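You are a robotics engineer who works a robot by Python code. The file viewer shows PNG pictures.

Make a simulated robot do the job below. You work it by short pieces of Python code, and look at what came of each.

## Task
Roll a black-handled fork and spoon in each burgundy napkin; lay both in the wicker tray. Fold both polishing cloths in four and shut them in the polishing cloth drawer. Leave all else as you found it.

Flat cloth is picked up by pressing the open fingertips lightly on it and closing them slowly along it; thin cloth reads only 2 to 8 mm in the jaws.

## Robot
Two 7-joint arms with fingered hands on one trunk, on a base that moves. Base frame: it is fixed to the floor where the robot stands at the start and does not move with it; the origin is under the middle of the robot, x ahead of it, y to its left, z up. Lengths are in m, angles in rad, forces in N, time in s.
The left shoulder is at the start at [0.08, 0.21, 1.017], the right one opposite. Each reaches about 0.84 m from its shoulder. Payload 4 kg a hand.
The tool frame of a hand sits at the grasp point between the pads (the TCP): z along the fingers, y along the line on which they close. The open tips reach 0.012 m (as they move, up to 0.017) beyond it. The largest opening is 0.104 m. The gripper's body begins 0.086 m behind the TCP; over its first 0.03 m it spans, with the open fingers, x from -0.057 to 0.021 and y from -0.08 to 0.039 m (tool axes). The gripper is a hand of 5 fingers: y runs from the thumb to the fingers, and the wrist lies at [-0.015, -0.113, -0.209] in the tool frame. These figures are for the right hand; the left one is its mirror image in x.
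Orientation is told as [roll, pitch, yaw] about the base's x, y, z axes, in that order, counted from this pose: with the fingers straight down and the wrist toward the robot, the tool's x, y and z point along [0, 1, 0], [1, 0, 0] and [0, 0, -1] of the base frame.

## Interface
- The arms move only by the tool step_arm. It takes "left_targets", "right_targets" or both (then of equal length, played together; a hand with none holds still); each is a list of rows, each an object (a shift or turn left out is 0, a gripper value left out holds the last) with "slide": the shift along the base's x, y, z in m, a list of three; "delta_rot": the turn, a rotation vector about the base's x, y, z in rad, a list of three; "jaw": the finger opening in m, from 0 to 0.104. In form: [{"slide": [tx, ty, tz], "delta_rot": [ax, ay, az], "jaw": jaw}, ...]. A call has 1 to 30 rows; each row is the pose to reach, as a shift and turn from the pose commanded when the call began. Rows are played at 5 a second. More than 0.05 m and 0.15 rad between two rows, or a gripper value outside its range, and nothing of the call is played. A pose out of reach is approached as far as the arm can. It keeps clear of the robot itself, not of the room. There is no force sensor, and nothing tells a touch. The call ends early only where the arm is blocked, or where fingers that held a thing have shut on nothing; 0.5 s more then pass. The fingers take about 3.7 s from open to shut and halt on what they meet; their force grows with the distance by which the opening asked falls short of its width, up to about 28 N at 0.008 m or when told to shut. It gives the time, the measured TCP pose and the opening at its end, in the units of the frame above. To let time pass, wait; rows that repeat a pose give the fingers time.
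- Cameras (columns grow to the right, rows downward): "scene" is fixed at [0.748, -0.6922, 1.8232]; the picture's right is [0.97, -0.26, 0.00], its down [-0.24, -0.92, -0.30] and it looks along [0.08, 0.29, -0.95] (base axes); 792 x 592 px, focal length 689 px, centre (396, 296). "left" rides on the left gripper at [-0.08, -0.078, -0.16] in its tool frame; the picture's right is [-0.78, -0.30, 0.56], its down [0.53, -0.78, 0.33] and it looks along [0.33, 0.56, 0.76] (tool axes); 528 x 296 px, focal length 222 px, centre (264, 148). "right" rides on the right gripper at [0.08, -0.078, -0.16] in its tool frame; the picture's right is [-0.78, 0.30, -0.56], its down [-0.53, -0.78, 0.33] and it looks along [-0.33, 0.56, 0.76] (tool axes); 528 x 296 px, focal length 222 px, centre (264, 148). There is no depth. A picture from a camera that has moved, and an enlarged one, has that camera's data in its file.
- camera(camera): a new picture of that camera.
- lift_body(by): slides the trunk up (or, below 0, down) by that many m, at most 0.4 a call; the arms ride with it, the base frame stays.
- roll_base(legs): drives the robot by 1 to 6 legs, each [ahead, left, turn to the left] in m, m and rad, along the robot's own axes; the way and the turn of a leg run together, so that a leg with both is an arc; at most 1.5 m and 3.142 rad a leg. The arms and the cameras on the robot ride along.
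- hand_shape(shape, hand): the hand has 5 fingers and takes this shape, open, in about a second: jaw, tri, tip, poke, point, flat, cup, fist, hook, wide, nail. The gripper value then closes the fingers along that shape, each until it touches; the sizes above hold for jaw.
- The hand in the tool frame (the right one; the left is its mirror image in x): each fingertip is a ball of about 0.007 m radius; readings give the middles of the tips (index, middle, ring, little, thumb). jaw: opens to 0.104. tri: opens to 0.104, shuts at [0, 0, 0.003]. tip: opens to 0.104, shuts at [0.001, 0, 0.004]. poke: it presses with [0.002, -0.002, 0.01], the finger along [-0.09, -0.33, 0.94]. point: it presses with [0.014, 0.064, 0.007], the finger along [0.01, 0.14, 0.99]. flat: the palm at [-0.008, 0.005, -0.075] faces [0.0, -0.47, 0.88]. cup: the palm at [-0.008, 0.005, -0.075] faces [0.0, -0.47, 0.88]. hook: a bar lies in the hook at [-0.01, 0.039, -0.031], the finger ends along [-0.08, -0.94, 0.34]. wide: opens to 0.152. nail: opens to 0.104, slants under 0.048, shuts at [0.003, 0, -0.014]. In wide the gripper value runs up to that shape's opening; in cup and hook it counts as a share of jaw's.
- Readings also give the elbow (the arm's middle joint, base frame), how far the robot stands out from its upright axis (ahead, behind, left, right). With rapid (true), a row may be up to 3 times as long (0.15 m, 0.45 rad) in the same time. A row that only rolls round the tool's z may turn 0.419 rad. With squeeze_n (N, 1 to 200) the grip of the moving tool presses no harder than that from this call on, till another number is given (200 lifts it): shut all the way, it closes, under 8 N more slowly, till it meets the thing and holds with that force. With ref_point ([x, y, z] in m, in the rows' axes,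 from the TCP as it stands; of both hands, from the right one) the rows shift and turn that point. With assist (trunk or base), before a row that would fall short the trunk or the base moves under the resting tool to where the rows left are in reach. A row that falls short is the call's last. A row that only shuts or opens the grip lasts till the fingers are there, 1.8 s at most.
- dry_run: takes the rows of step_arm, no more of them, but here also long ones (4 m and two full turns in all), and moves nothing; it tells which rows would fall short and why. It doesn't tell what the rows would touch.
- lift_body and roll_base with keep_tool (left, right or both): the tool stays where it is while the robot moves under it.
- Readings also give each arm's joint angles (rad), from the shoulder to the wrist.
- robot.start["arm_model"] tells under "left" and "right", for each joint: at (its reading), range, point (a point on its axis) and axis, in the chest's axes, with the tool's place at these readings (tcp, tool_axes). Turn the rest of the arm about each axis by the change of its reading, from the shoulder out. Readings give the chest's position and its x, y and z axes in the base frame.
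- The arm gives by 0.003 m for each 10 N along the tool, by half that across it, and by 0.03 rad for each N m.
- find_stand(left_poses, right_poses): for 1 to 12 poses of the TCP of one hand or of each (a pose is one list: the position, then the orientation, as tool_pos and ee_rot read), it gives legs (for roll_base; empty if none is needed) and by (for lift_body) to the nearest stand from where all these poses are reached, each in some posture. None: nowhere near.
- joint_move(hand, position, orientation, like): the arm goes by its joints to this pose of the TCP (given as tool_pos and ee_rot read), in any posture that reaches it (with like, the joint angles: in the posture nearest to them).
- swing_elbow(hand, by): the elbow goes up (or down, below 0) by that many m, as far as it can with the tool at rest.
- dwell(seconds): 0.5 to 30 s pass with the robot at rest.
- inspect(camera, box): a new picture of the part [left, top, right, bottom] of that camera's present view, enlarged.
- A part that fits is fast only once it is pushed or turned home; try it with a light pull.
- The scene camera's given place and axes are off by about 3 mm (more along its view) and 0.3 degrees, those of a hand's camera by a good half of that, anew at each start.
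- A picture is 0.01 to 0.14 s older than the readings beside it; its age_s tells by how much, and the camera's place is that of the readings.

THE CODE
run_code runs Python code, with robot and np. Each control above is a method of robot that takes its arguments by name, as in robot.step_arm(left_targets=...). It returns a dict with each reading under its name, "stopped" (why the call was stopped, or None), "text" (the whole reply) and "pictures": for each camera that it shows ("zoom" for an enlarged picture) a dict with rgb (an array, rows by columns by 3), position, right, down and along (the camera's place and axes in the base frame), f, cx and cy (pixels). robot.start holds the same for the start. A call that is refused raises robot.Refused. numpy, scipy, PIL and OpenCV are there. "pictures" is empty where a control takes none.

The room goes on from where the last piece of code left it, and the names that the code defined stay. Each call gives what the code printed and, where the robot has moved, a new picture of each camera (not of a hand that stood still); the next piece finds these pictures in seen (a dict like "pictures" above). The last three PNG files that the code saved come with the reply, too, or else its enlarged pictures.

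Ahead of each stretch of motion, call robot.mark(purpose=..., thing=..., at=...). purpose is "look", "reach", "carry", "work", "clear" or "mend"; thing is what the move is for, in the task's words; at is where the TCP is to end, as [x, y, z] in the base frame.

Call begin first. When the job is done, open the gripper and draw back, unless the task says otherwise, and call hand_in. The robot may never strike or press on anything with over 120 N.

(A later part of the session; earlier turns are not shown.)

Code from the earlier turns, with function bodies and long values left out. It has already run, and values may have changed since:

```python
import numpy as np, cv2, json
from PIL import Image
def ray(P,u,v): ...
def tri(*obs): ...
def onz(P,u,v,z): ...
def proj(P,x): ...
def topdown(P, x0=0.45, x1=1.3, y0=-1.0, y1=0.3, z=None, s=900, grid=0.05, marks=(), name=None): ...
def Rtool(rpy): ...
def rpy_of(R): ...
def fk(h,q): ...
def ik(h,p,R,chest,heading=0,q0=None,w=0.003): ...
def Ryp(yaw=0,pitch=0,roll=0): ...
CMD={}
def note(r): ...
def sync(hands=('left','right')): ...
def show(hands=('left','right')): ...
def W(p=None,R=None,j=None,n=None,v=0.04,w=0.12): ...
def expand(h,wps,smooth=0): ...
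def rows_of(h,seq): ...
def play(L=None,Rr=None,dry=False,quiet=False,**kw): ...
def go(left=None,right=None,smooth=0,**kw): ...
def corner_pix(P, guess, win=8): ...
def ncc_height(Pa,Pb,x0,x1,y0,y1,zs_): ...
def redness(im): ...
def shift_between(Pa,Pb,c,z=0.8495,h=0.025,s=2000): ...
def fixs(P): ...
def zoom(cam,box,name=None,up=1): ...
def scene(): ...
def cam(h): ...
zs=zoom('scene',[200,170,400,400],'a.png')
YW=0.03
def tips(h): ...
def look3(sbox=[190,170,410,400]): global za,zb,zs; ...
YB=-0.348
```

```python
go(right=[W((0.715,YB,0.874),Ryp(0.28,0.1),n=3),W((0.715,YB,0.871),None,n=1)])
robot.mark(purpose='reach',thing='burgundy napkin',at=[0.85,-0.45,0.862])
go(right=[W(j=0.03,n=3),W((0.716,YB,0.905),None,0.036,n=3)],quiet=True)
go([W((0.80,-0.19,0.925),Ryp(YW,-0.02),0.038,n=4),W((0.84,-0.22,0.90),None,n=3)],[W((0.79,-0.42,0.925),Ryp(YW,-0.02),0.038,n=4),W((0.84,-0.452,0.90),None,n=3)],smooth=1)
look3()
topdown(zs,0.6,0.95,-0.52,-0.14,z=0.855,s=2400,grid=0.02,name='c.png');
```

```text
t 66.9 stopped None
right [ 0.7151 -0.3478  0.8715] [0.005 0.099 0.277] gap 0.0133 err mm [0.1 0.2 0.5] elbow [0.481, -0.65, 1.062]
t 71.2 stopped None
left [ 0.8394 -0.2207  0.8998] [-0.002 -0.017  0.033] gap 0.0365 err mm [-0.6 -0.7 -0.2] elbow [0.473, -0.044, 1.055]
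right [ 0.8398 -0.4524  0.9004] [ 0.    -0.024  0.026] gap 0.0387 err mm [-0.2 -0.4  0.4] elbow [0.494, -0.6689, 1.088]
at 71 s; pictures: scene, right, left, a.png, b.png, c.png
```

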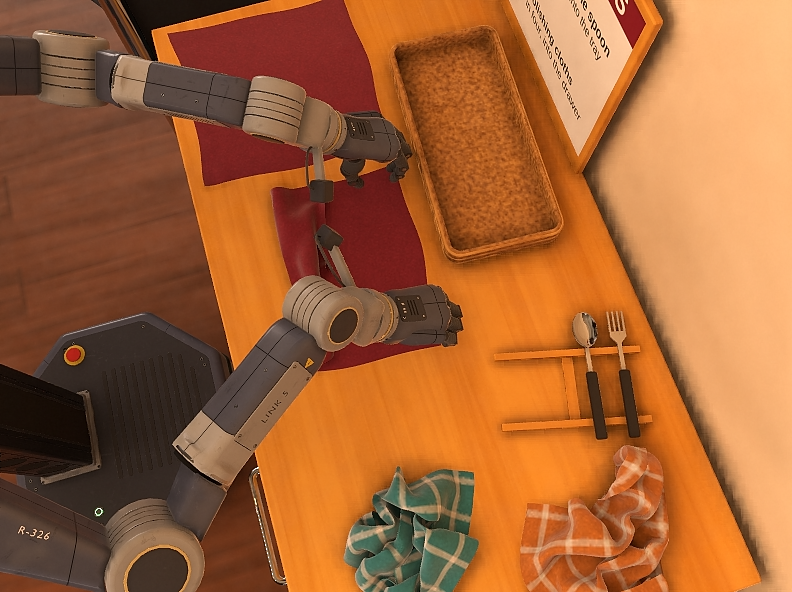

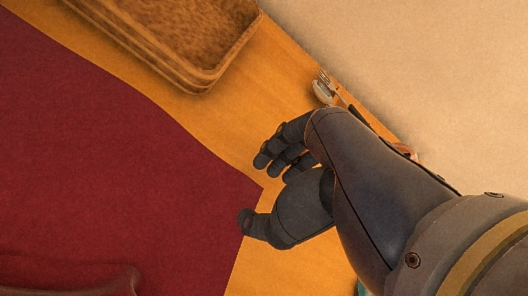

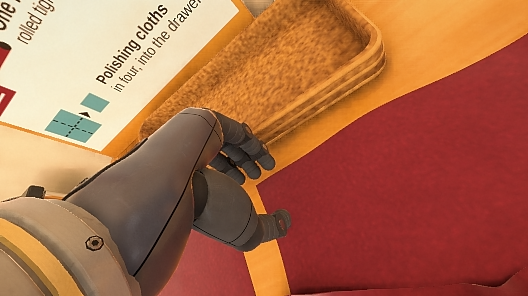

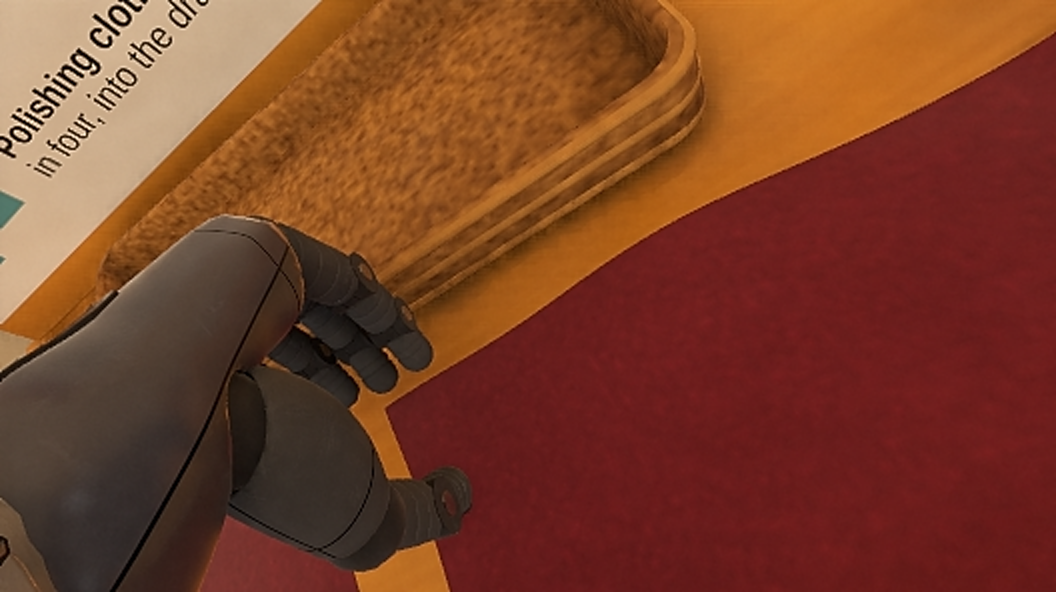

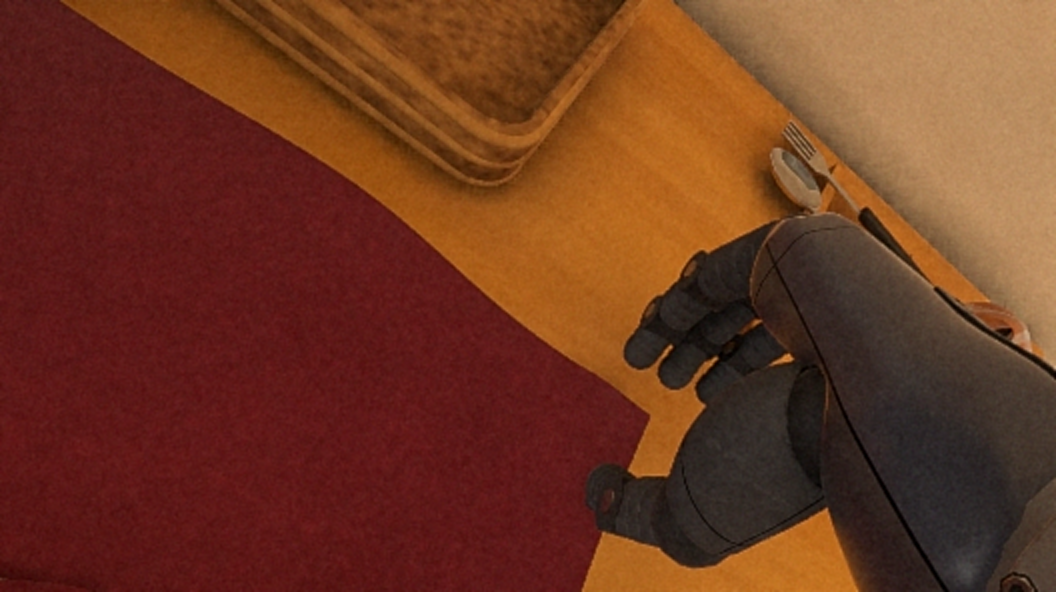

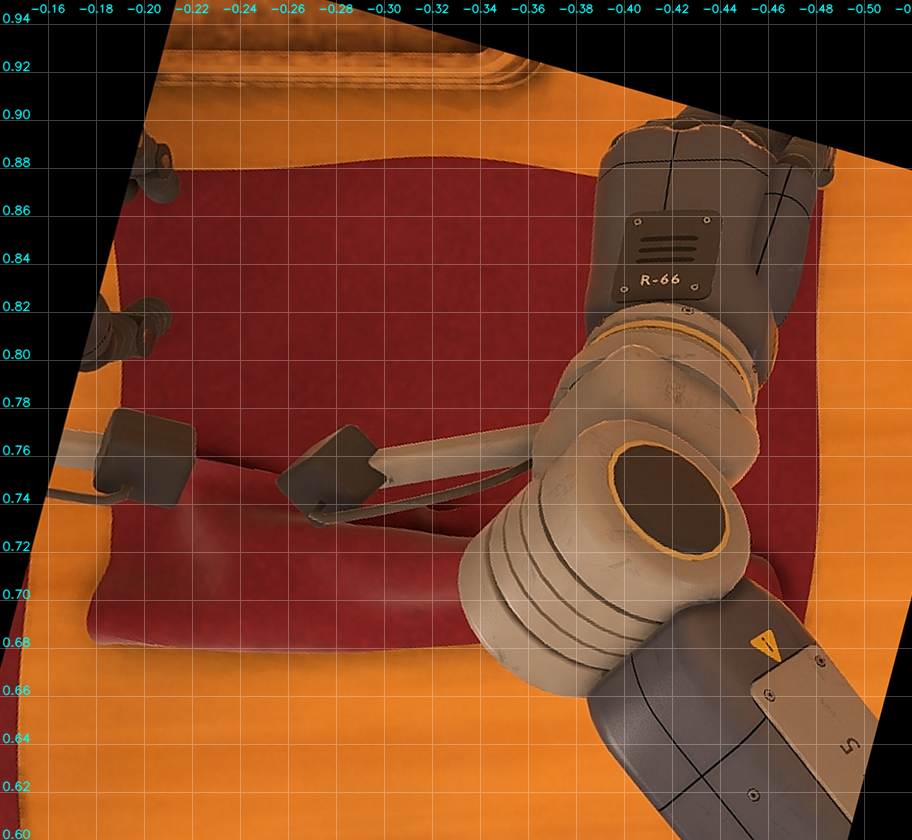

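```python
pL=np.array([0.847,-0.222,0.8612]);pR=np.array([0.840,-0.452,0.8612]);Rq=Ryp(0.0,0.0)
go([W(pL+[0,0,0.01],Rq,n=2),W(pL,n=2)],[W(pR+[0,0,0.01],Rq,n=2),W(pR,n=2)])
robot.mark(purpose='work',thing='burgundy napkin',at=[0.826,-0.452,0.861])
go([W(pL+[-0.014,0,0],None,0.0,n=9),W(n=2)],[W(pR+[-0.014,0,0],None,0.0,n=9),W(n=2)],squeeze_n=15)
print(tips('left'),tips('right'),sep='\n')
look3()
```

```text
t 72.4 stopped None
left [ 0.8474 -0.2228  0.8627] [ 0.004 -0.003 -0.002] gap 0.0367 err mm [ 0.4 -0.8  1.5] elbow [0.475, -0.051, 1.055]
right [ 0.8398 -0.4523  0.8628] [-0.003 -0.005  0.002] gap 0.0391 err mm [-0.2 -0.3  1.6] elbow [0.491, -0.6579, 1.076]
t 75.0 stopped None
left [ 0.8332 -0.2226  0.8632] [ 0.002 -0.003 -0.002] gap 0.0 err mm [ 0.2 -0.6  2. ] elbow [0.465, -0.046, 1.047]
right [ 0.8265 -0.4516  0.8631] [-0.002 -0.007  0.002] gap 0.0076 err mm [0.5 0.4 1.9] elbow [0.483, -0.665, 1.073]
[[ 0.838  -0.2295  0.8583]
 [ 0.8339 -0.2113  0.8584]
 [ 0.8338 -0.1942  0.8631]
 [ 0.8351 -0.1808  0.8746]
 [ 0.8286 -0.2213  0.8599]]
[[ 0.8371 -0.4465  0.8601]
 [ 0.8354 -0.4622  0.8606]
 [ 0.8329 -0.4779  0.863 ]
 [ 0.8347 -0.4945  0.8757]
 [ 0.826  -0.4519  0.8634]]
at 78 s; pictures: scene, right, left, a.png, b.png, c.png
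```

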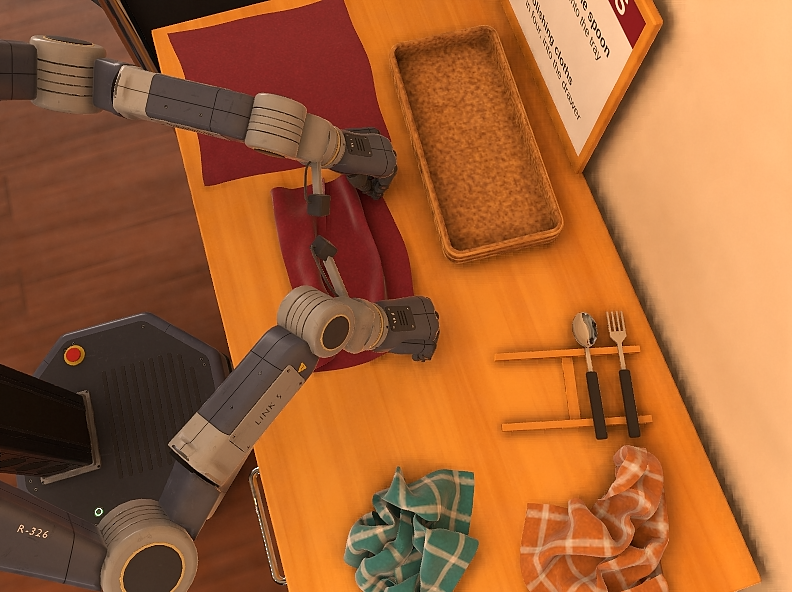

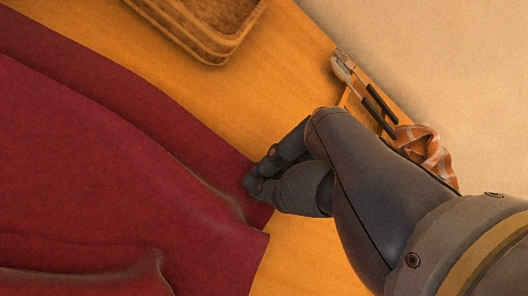

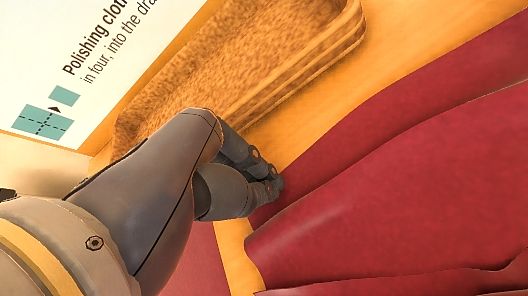

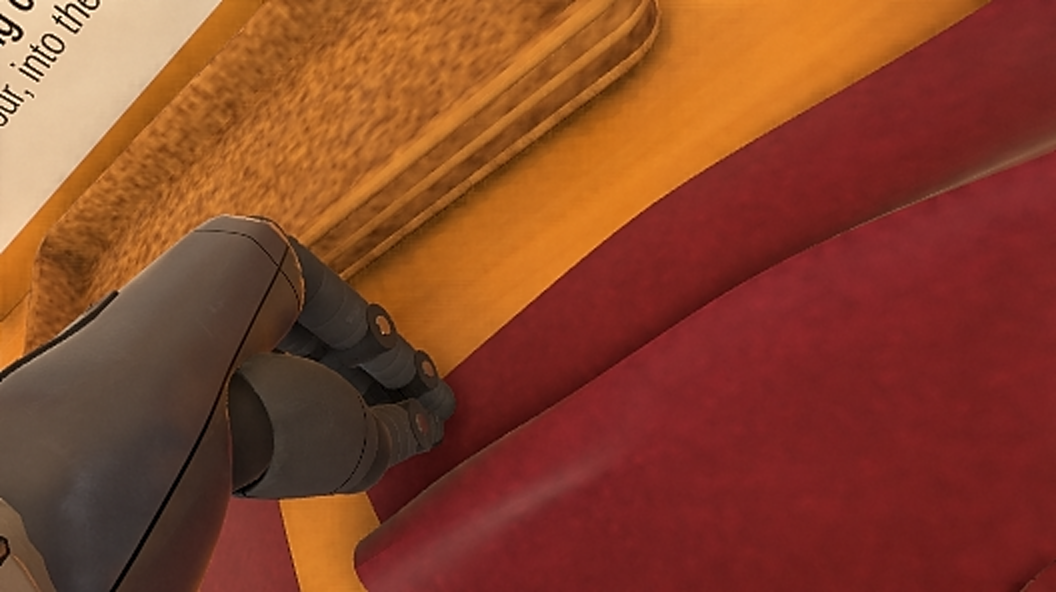

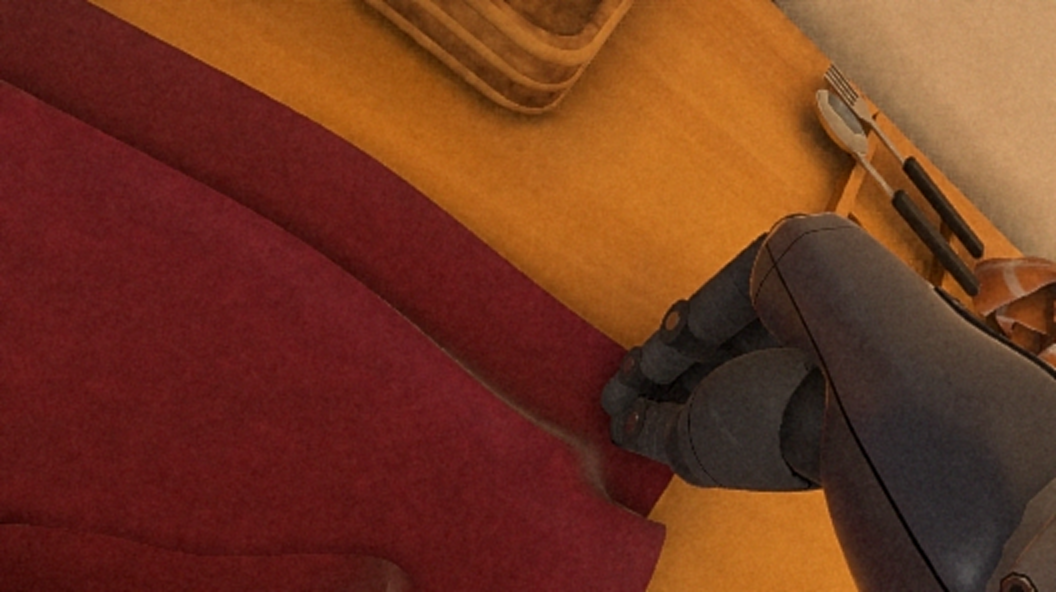

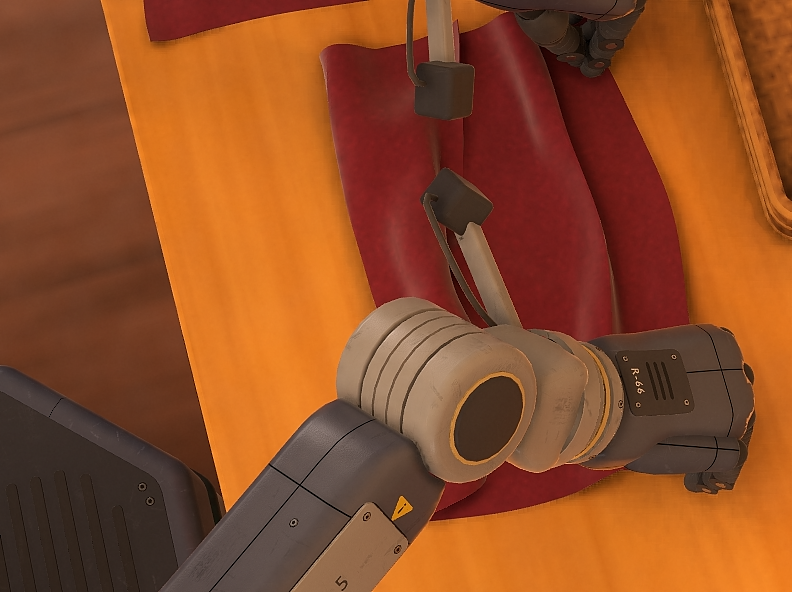

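```python
robot.mark(purpose='mend',thing='burgundy napkin',at=[0.84,-0.452,0.875])
cL=CMD['left']['p'].copy();cR=CMD['right']['p'].copy()
go([W(cL+[0.018,0,0.0005],n=3),W(cL+[0.018,0,0.016],Ryp(0,-0.05),0.012,n=2),W(cL+[0.012,0,0.02],None,0.034,n=4)],[W(cR+[0.018,0,0.0005],n=3),W(cR+[0.018,0,0.016],Ryp(0,-0.05),0.012,n=2),W(cR+[0.012,0,0.02],None,0.034,n=4)])
za=zoom('left',[200,100,400,290],'a.png',2);zb=zoom('right',[128,100,328,290],'b.png',2)
A=topdown(cam('left'),0.74,0.93,-0.34,-0.15,z=0.851,s=2800,grid=0.02);B=topdown(cam('right'),0.74,0.93,-0.53,-0.34,z=0.851,s=2800,grid=0.02)
Image.fromarray(np.hstack([A,B])).save('c.png')
```

```text
t 81.6 stopped None
left [ 0.8452 -0.2223  0.8809] [ 0.002 -0.052  0.   ] gap 0.0328 err mm [ 0.2 -0.3 -0.3] elbow [0.467, -0.045, 1.049]
right [ 0.8379 -0.4527  0.8811] [ 0.002 -0.047  0.   ] gap 0.0322 err mm [-0.1 -0.7 -0.1] elbow [0.486, -0.666, 1.076]
at 82 s; pictures: scene, right, left, a.png, b.png, c.png
```

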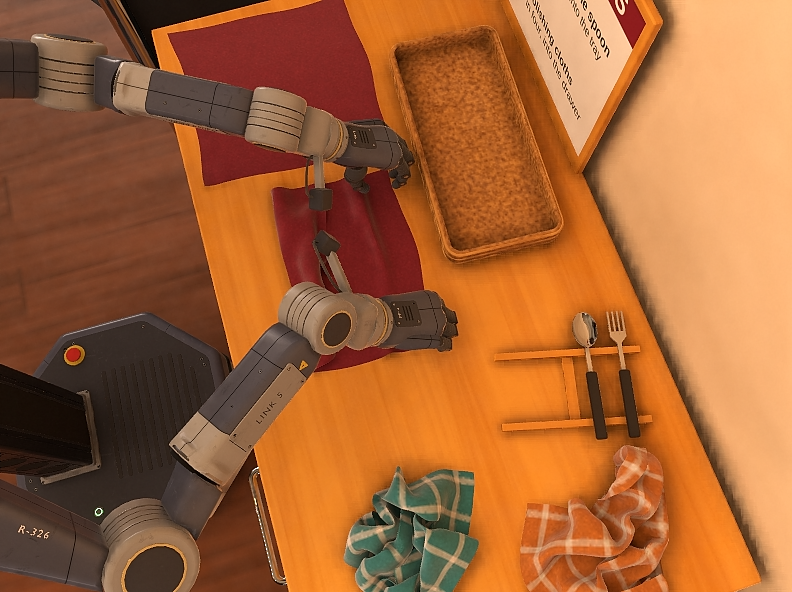

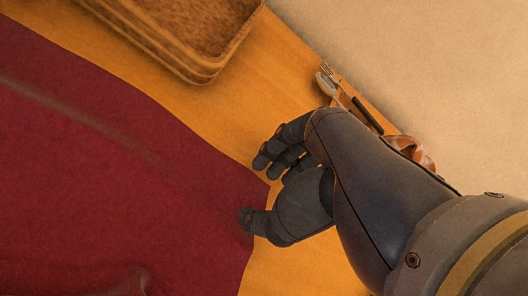

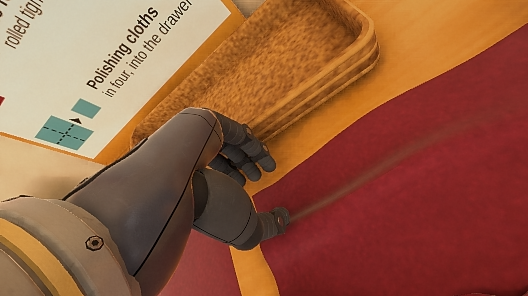

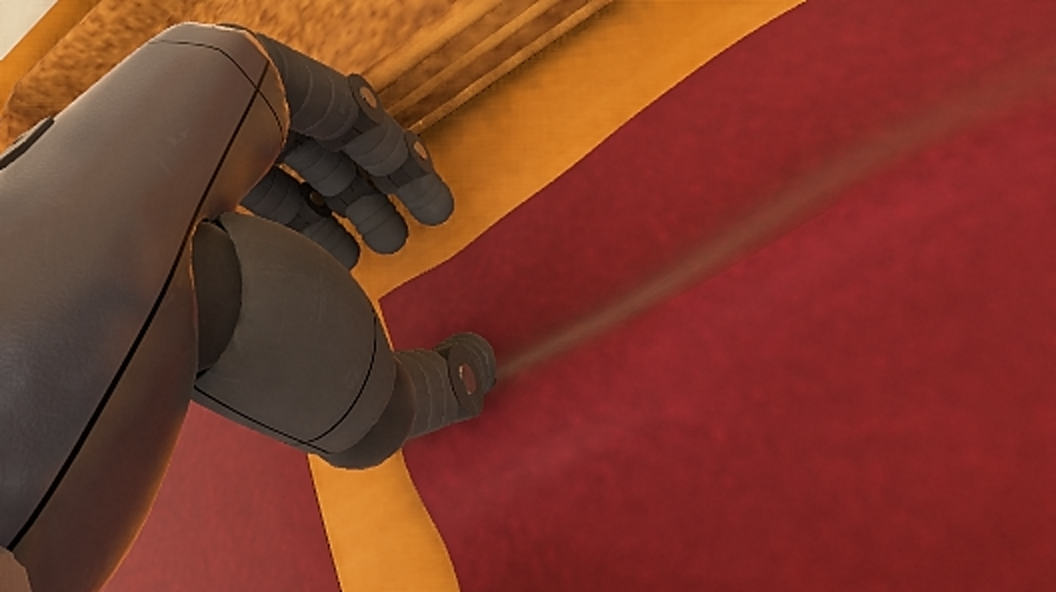

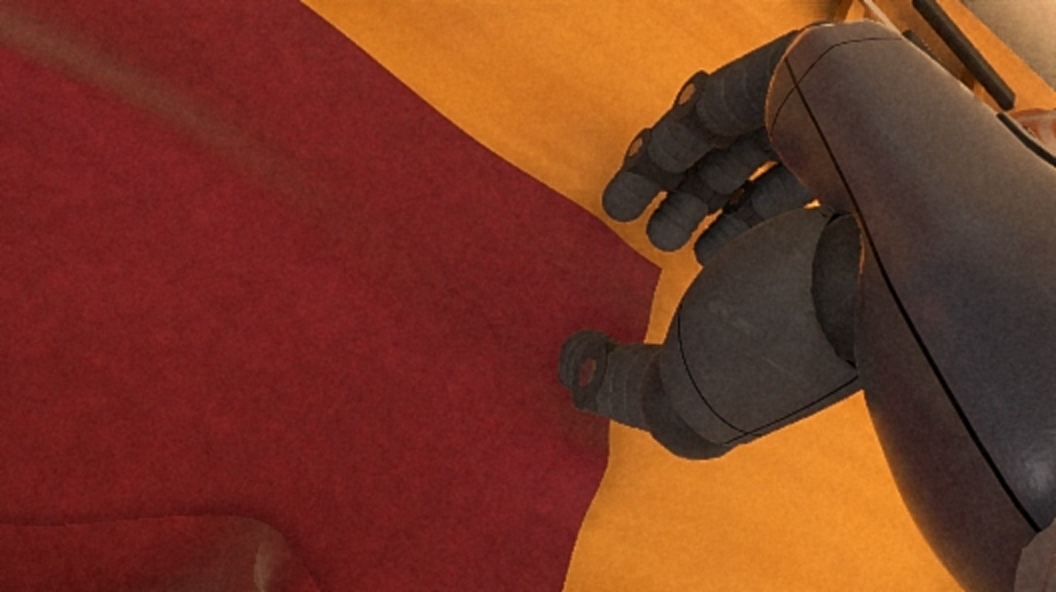

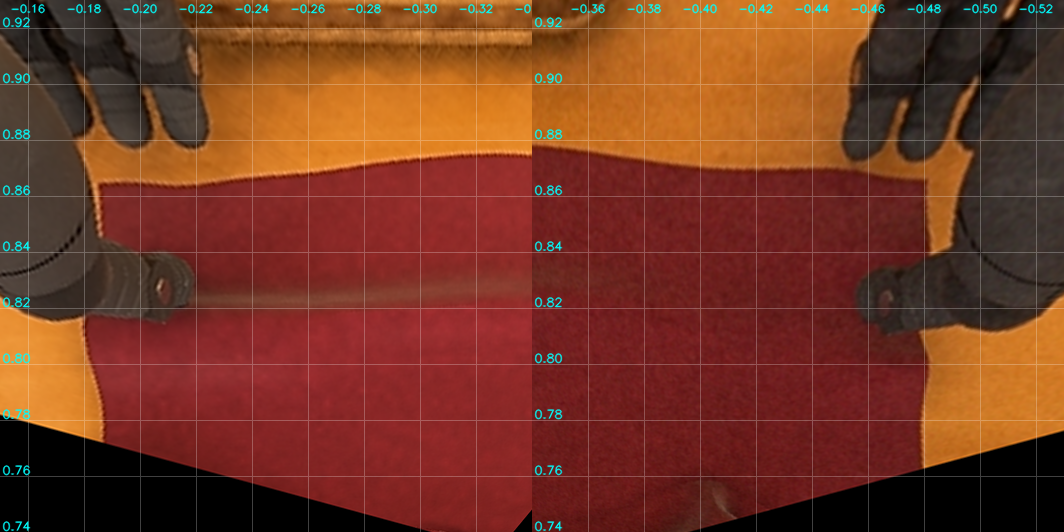

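```python
robot.mark(purpose='work',thing='burgundy napkin',at=[0.838,-0.452,0.861])
pL=np.array([0.8505,-0.222,0.8610]);pR=np.array([0.8545,-0.452,0.8610]);Rq=Ryp(0.0,-0.035)
go([W(pL+[0,0,0.008],Rq,n=1),W(pL,n=2),W(pL+[-0.0075,0,0],Ryp(0,-0.045),0.018,n=5)],[W(pR+[0,0,0.008],Rq,n=1),W(pR,n=2),W(pR+[-0.0075,0,0],Ryp(0,-0.045),0.018,n=5)],squeeze_n=15)
print(tips('left'),tips('right'),sep='\n')
za=zoom('left',[200,100,400,290],'a.png',2);zb=zoom('right',[128,100,328,290],'b.png',2)
```

```text
t 83.6 stopped None
left [ 0.8429 -0.222   0.8606] [ 0.005 -0.042  0.   ] gap 0.0185 err mm [-0.1  0.  -0.4] elbow [0.463, -0.049, 1.044]
right [ 0.8473 -0.4524  0.8612] [ 0.003 -0.045  0.   ] gap 0.0166 err mm [ 0.3 -0.4  0.2] elbow [0.49, -0.66, 1.077]
[[ 0.8534 -0.2287  0.8582]
 [ 0.8579 -0.2107  0.8593]
 [ 0.8553 -0.1945  0.8604]
 [ 0.8568 -0.1799  0.8737]
 [ 0.841  -0.223   0.8626]]
[[ 0.8601 -0.4467  0.8601]
 [ 0.8588 -0.4635  0.8603]
 [ 0.8591 -0.4797  0.8619]
 [ 0.8612 -0.4958  0.8732]
 [ 0.8454 -0.4508  0.8633]]
at 84 s; pictures: scene, right, left, a.png, b.png
```

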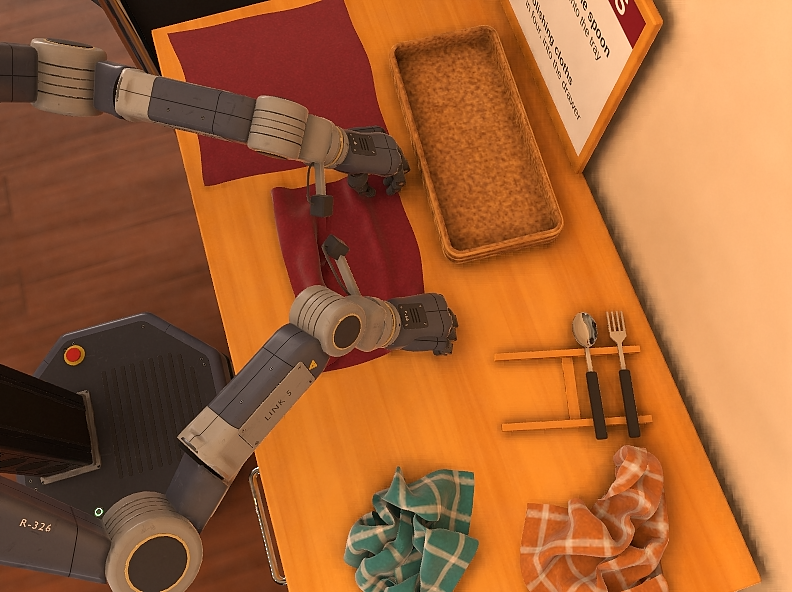

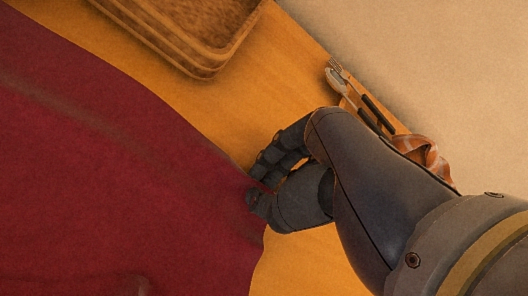

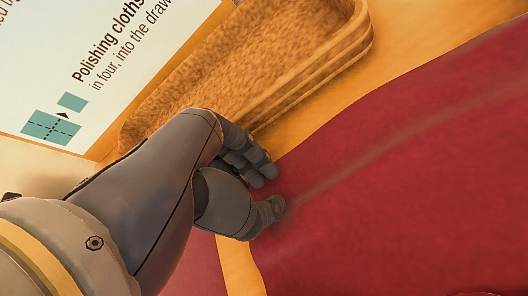

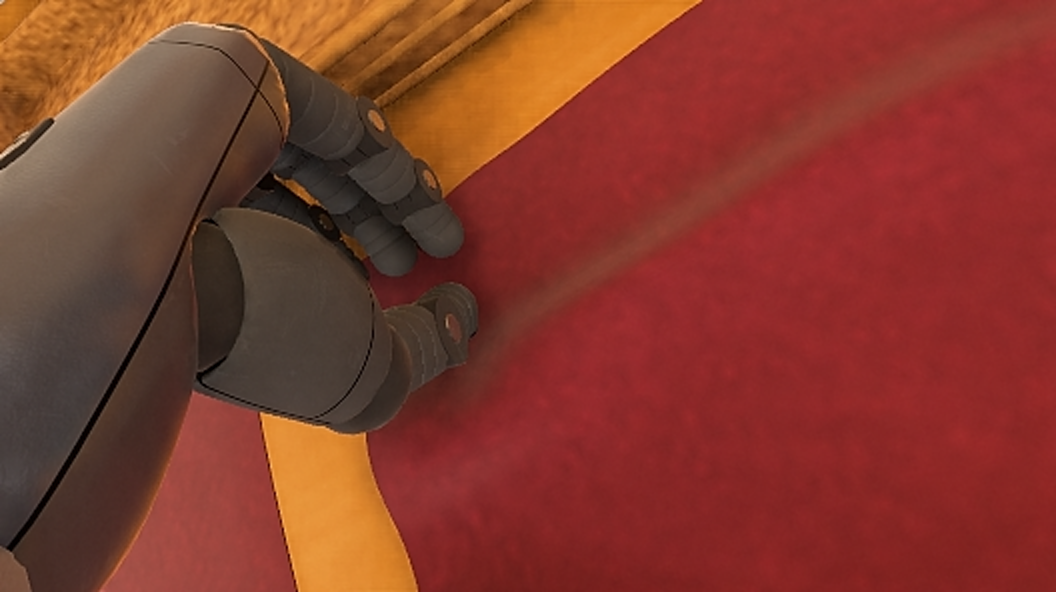

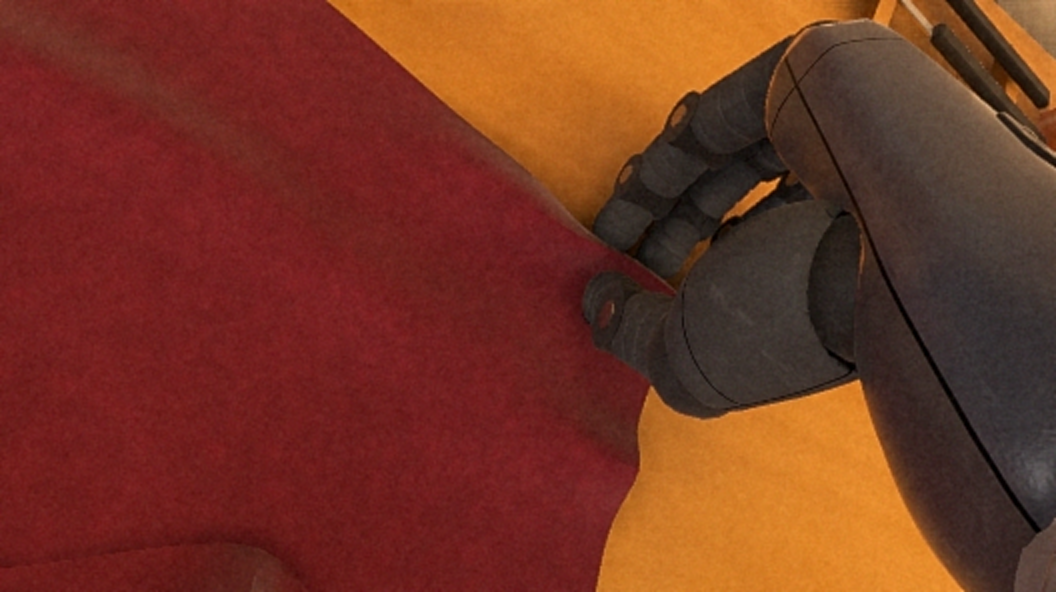

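```python
print(onz(za,450/2,191/2,0.851))
robot.mark(purpose='mend',thing='burgundy napkin',at=[0.846,-0.222,0.86])
cR=CMD['right']['p'].copy();cL=CMD['left']['p'].copy()
pL=np.array([0.846,-0.222,0.8598])
go([W(cL+[0,0,0.012],None,0.02,n=1),W(pL+[0,0,0.012],Ryp(0,-0.02),0.036,n=4),W(pL,n=2),W(n=1)],[W(cR+[-0.002,0,0],Ryp(0,-0.02),0.0,n=5),W(n=3)],squeeze_n=25)
print(tips('left'),tips('right'),sep='\n')
go([W(pL+[0.002,0,0.0003],None,0.0,n=10),W(n=2)])
print(tips('left'))
za=zoom('left',[200,100,400,290],'a.png',2);zb=zoom('right',[128,100,328,290],'b.png',2)
```

```text
[ 0.87122249 -0.23202998  0.851     ]
t 86.2 stopped None
left [ 0.8461 -0.2231  0.8628] [ 0.002 -0.023  0.   ] gap 0.0344 err mm [ 0.1 -1.1  3. ] elbow [0.471, -0.049, 1.052]
right [ 0.8449 -0.4527  0.8621] [ 0.    -0.026  0.   ] gap 0.0045 err mm [-0.1 -0.7  1.1] elbow [0.492, -0.659, 1.079]
[[ 0.8709 -0.2294  0.8597]
 [ 0.8707 -0.212   0.8592]
 [ 0.8717 -0.1959  0.8634]
 [ 0.8728 -0.1795  0.8751]
 [ 0.8207 -0.2219  0.8589]]
[[ 0.8556 -0.4465  0.8587]
 [ 0.8542 -0.4638  0.8596]
 [ 0.8497 -0.4799  0.8617]
 [ 0.8519 -0.4959  0.8747]
 [ 0.8441 -0.4527  0.8623]]
t 90.1 stopped None
left [ 0.8476 -0.223   0.8616] [ 0.    -0.025  0.   ] gap 0.0025 err mm [-0.4 -1.   1.5] elbow [0.471, -0.05, 1.052]
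[[ 0.8557 -0.2274  0.859 ]
 [ 0.8551 -0.2117  0.8595]
 [ 0.8519 -0.1967  0.8621]
 [ 0.8551 -0.1801  0.8733]
 [ 0.8522 -0.2213  0.8625]]
at 90 s; pictures: scene, right, left, a.png, b.png
```

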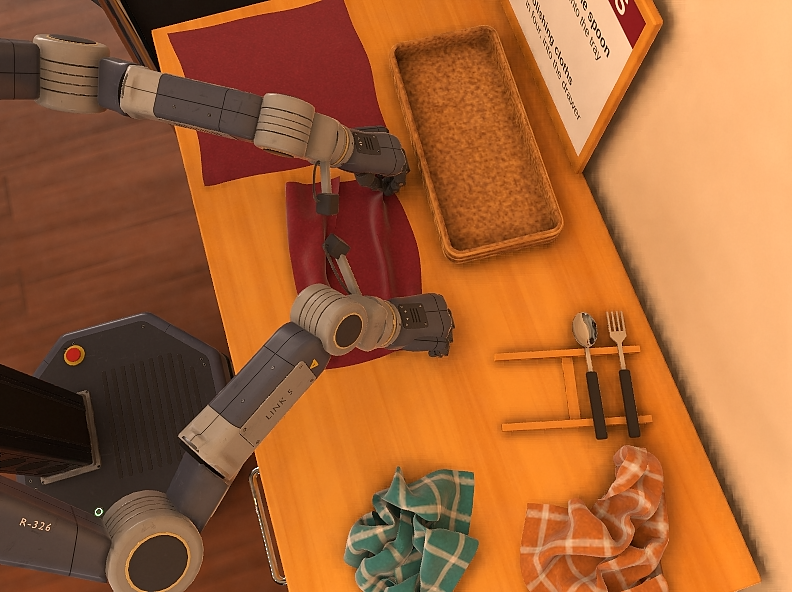

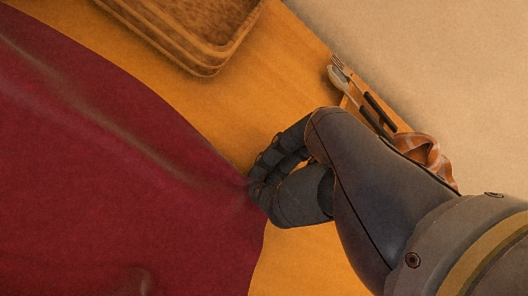

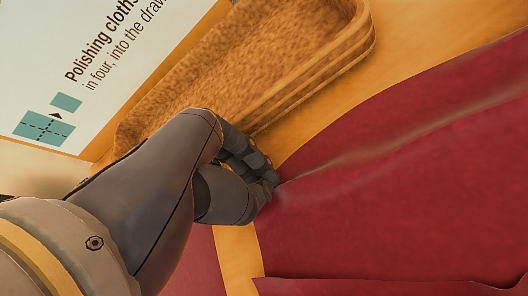

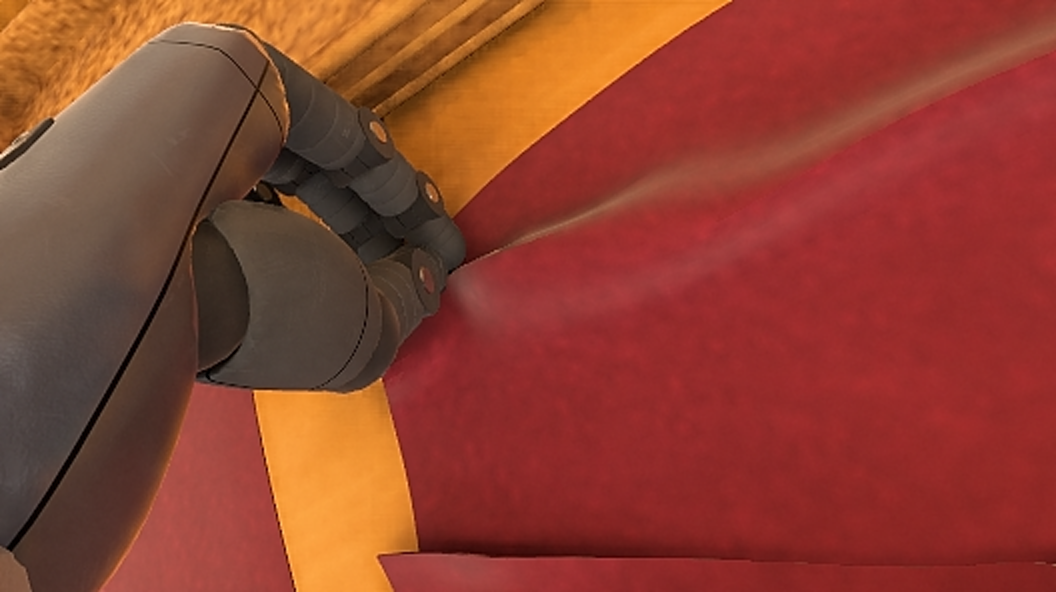

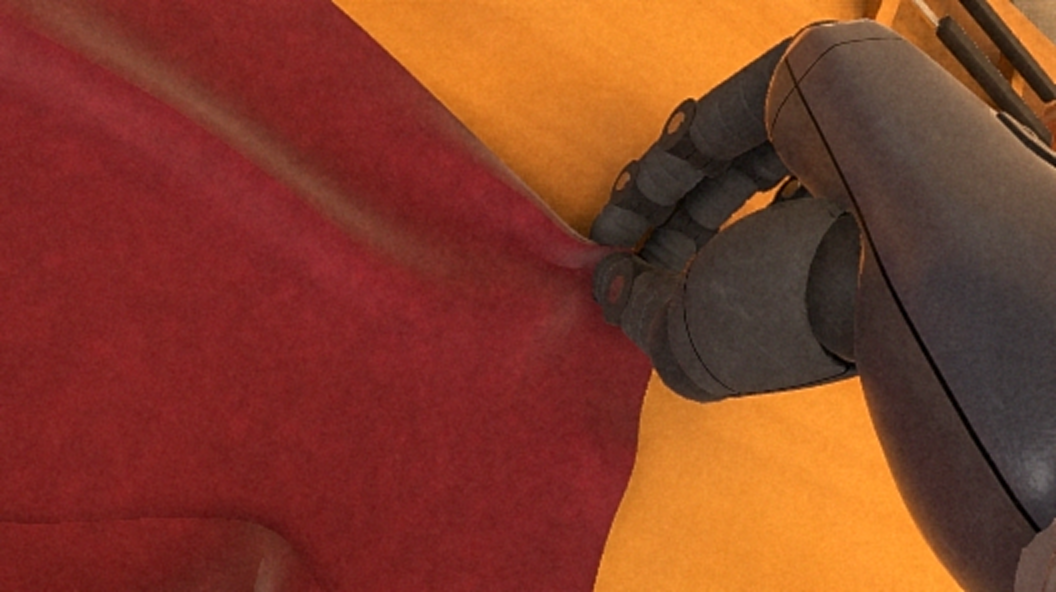

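```python
robot.mark(purpose='work',thing='burgundy napkin',at=[0.74,-0.452,0.945])
def arc2(pts,yl,yr,dxl=0,dxr=0,yaw=0.0):
    Lw=[W((x+dxl,yl,z),Ryp(yaw,p),n=n) for x,z,p,n in pts];Rw=[W((x+dxr,yr,z),Ryp(yaw,p),n=n) for x,z,p,n in pts]
    return Lw,Rw
go(*arc2([(0.842,0.878,-0.05,2),(0.82,0.91,-0.15,2),(0.785,0.935,-0.25,2),(0.745,0.945,-0.35,2)],-0.22,-0.453,0.002,-0.002),smooth=1)
look3()
```

```text
STOPPED time: 91.9
left_tool_pos: [0.8085, -0.2202, 0.9197]
left_ee_rot: [0.002, -0.188, 0.0]
left_finger_gap: 0.0
left_shape: jaw
left_fingertips: [[-0.0068, 0.007, 0.0043], [0.0095, 0.0063, 0.0041], [0.0271, 0.0041, 0.0007], [0.0433, 0.0048, -0.012], [0.0015, -0.0006, 0.0022]]
left_joint angles: [0.421, 0.705, -1.035, 1.438, 0.11, -1.119, 0.677]
left_elbow: [0.426, -0.029, 1.021]
right_tool_pos: [0.8046, -0.4533, 0.9192]
right_ee_rot: [0.002, -0.187, -0.002]
right_finger_gap: 0.0041
right_shape: jaw
right_fingertips: [[0.0062, 0.0106, 0.0037], [-0.0107, 0.008, 0.0031], [-0.0272, 0.0048, 0.0005], [-0.0432, 0.0073, -0.0124], [0.0, -0.0008, -0.0002]]
right_joint angles: [0.632, 0.869, -1.377, 1.508, 0.223, -1.108, 0.915]
right_elbow: [0.454, -0.69, 1.06]
left joints allow a turn about the tool's z of: [2.269, -2.094]
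right joints allow a turn about the tool's z of: [2.443, -2.443]
trunk travel left (down, up): [-0.632, 0.208]
robot x, y, heading: [0.1919, -0.3372, 0.031]
stands out: [0.66, 0.27, 0.38, 0.44]
chest position: [0.1953, -0.3383, 1.2565]
chest axes: [[0.9996, 0.0292, -0.0027], [-0.0292, 0.9996, 0.0002], [0.0027, -0.0001, 1.0]]
stopped in row 5 (left hand): the held thing left the tool; the commanded pose is now the measured one
at 92 s; pictures: scene, right, left, a.png, b.png, c.png
```

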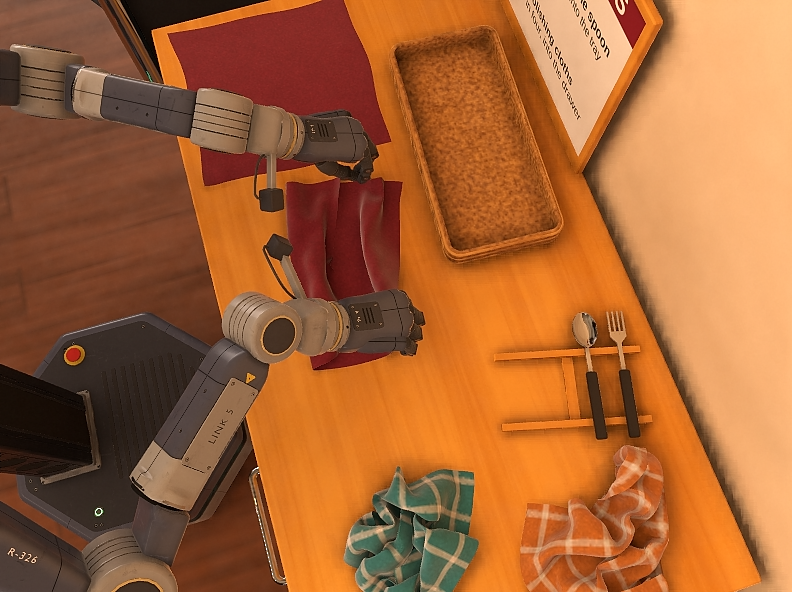

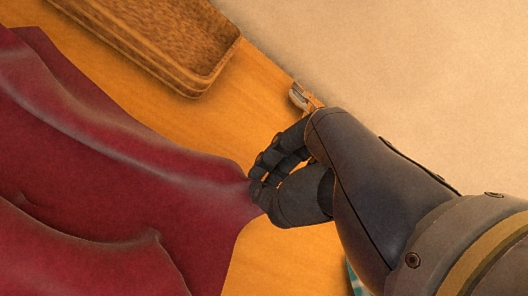

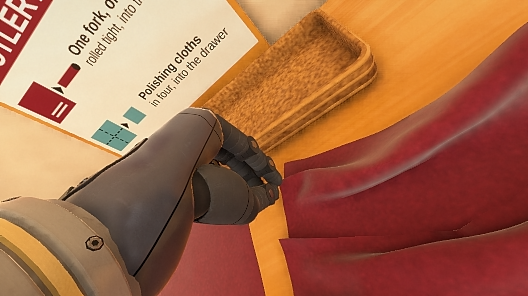

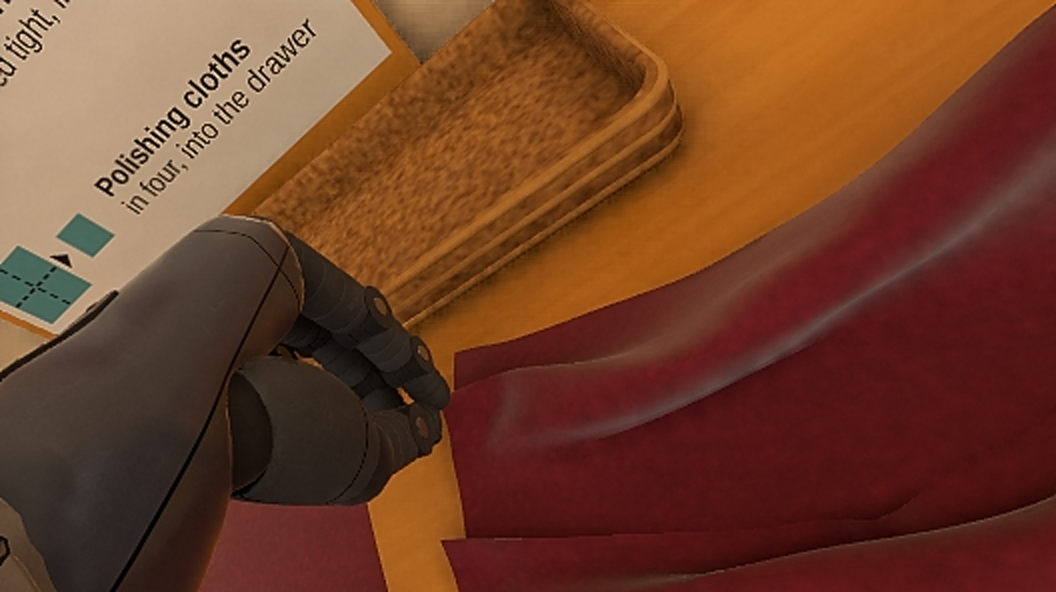

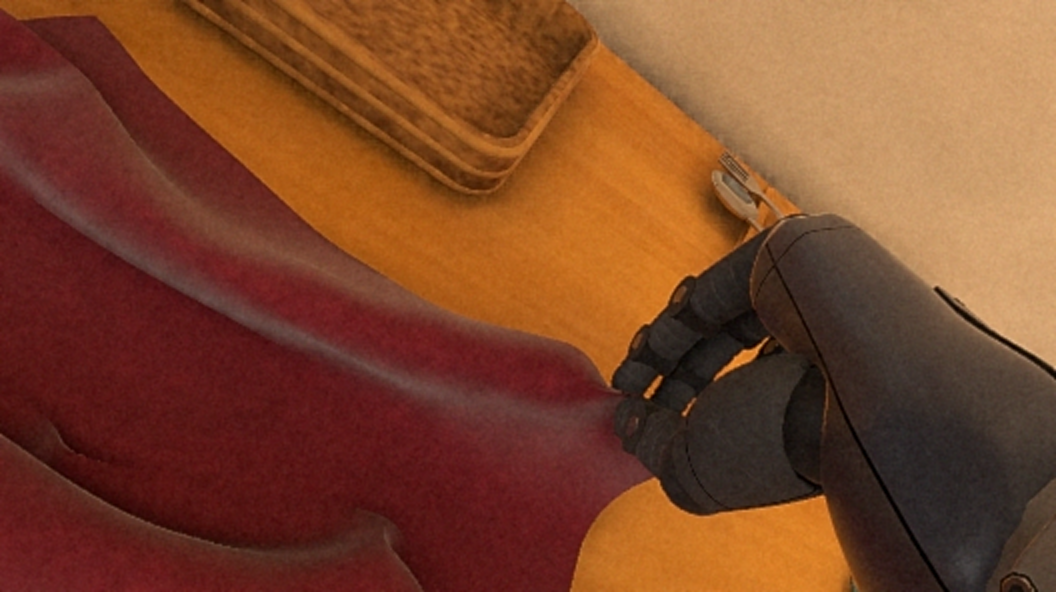

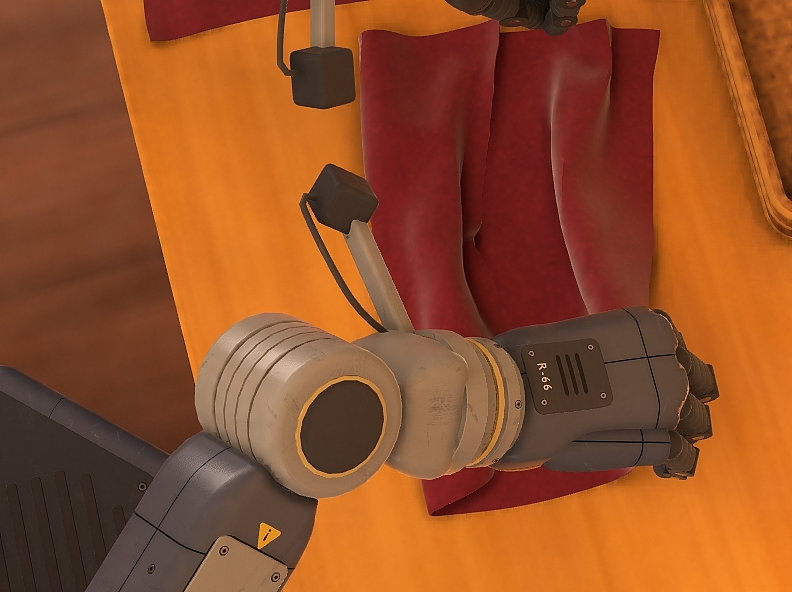

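```python
A=topdown(cam('left'),0.68,0.93,-0.36,-0.15,z=0.851,s=2600,grid=0.02);B=topdown(zs,0.68,0.93,-0.36,-0.15,z=0.851,s=2600,grid=0.02)
Image.fromarray(np.hstack([A,B])).save('c.png')
print('corner',tri((za,456/2,353/2),(zs,660,30)),'apex',tri((za,449/2,398/2),(zs,607,20)),'flap corner',tri((za,441/2,541/2),(zs,499,19)))
```

```text
corner (array([ 0.8857, -0.2124,  0.8464]), [0.0003, 0.0003]) apex (array([ 0.8548, -0.2046,  0.8576]), [0.0009, 0.0009]) flap corner (array([ 0.7918, -0.1853,  0.859 ]), [0.0016, 0.0016])
at 92 s; pictures: c.png
```

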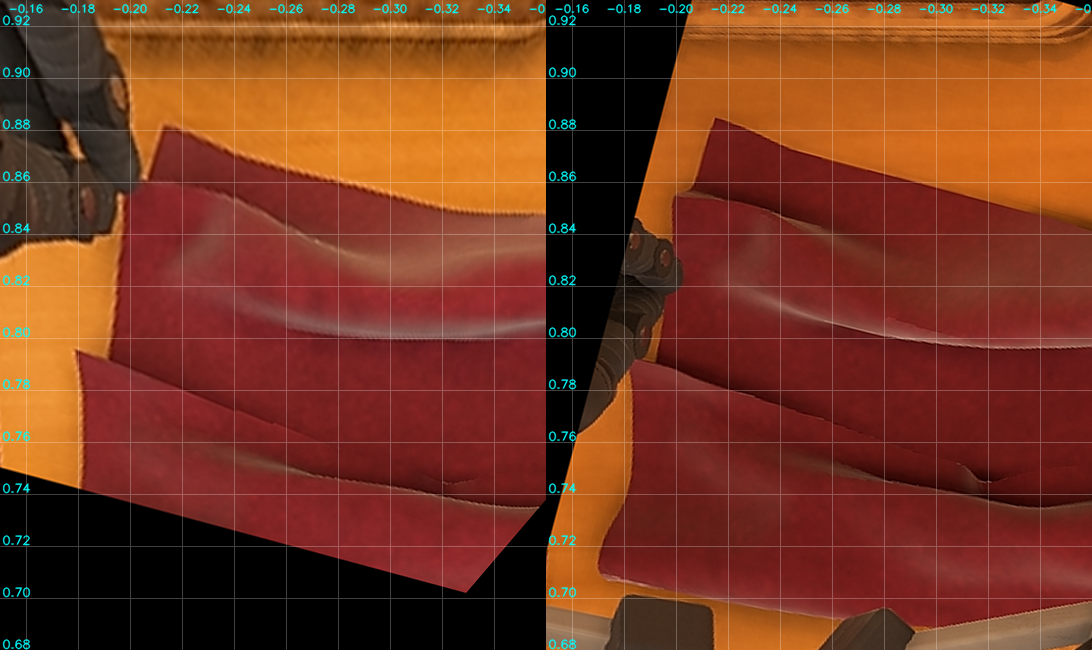

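```python
robot.mark(purpose='mend',thing='burgundy napkin',at=[0.846,-0.228,0.86])
yw=-0.25;ty=np.array([np.cos(yw),np.sin(yw),0])
pL=np.array([0.858,-0.232,0.8592])
go([W(pL+[-0.004,0,0.035],Ryp(yw,-0.03),0.038,n=7),W(pL+[0,0,0.008],n=2),W(pL,n=2)],squeeze_n=12)
print(tips('left'))
za=zoom('left',[200,100,400,290],'a.png',2)
go([W(pL-0.007*ty,None,0.02,n=6)])
print(tips('left'))
za=zoom('left',[200,100,400,290],'b.png',2)
```

```text
t 94.7 stopped None
left [ 0.8586 -0.2322  0.8626] [ 0.002 -0.028 -0.246] gap 0.0382 err mm [ 0.6 -0.2  3.4] elbow [0.479, -0.047, 1.06]
[[ 0.8821 -0.2442  0.8591]
 [ 0.8862 -0.2277  0.859 ]
 [ 0.8914 -0.2118  0.8631]
 [ 0.8972 -0.1976  0.8756]
 [ 0.8322 -0.225   0.8583]]
t 96.4 stopped None
left [ 0.852  -0.2306  0.8608] [ 0.002 -0.033 -0.246] gap 0.0164 err mm [ 0.8 -0.3  1.6] elbow [0.472, -0.043, 1.054]
[[ 0.8612 -0.2394  0.8583]
 [ 0.8683 -0.2236  0.8589]
 [ 0.8694 -0.2073  0.8617]
 [ 0.874  -0.1916  0.8728]
 [ 0.8433 -0.2291  0.8601]]
at 97 s; pictures: scene, left, a.png, b.png
```

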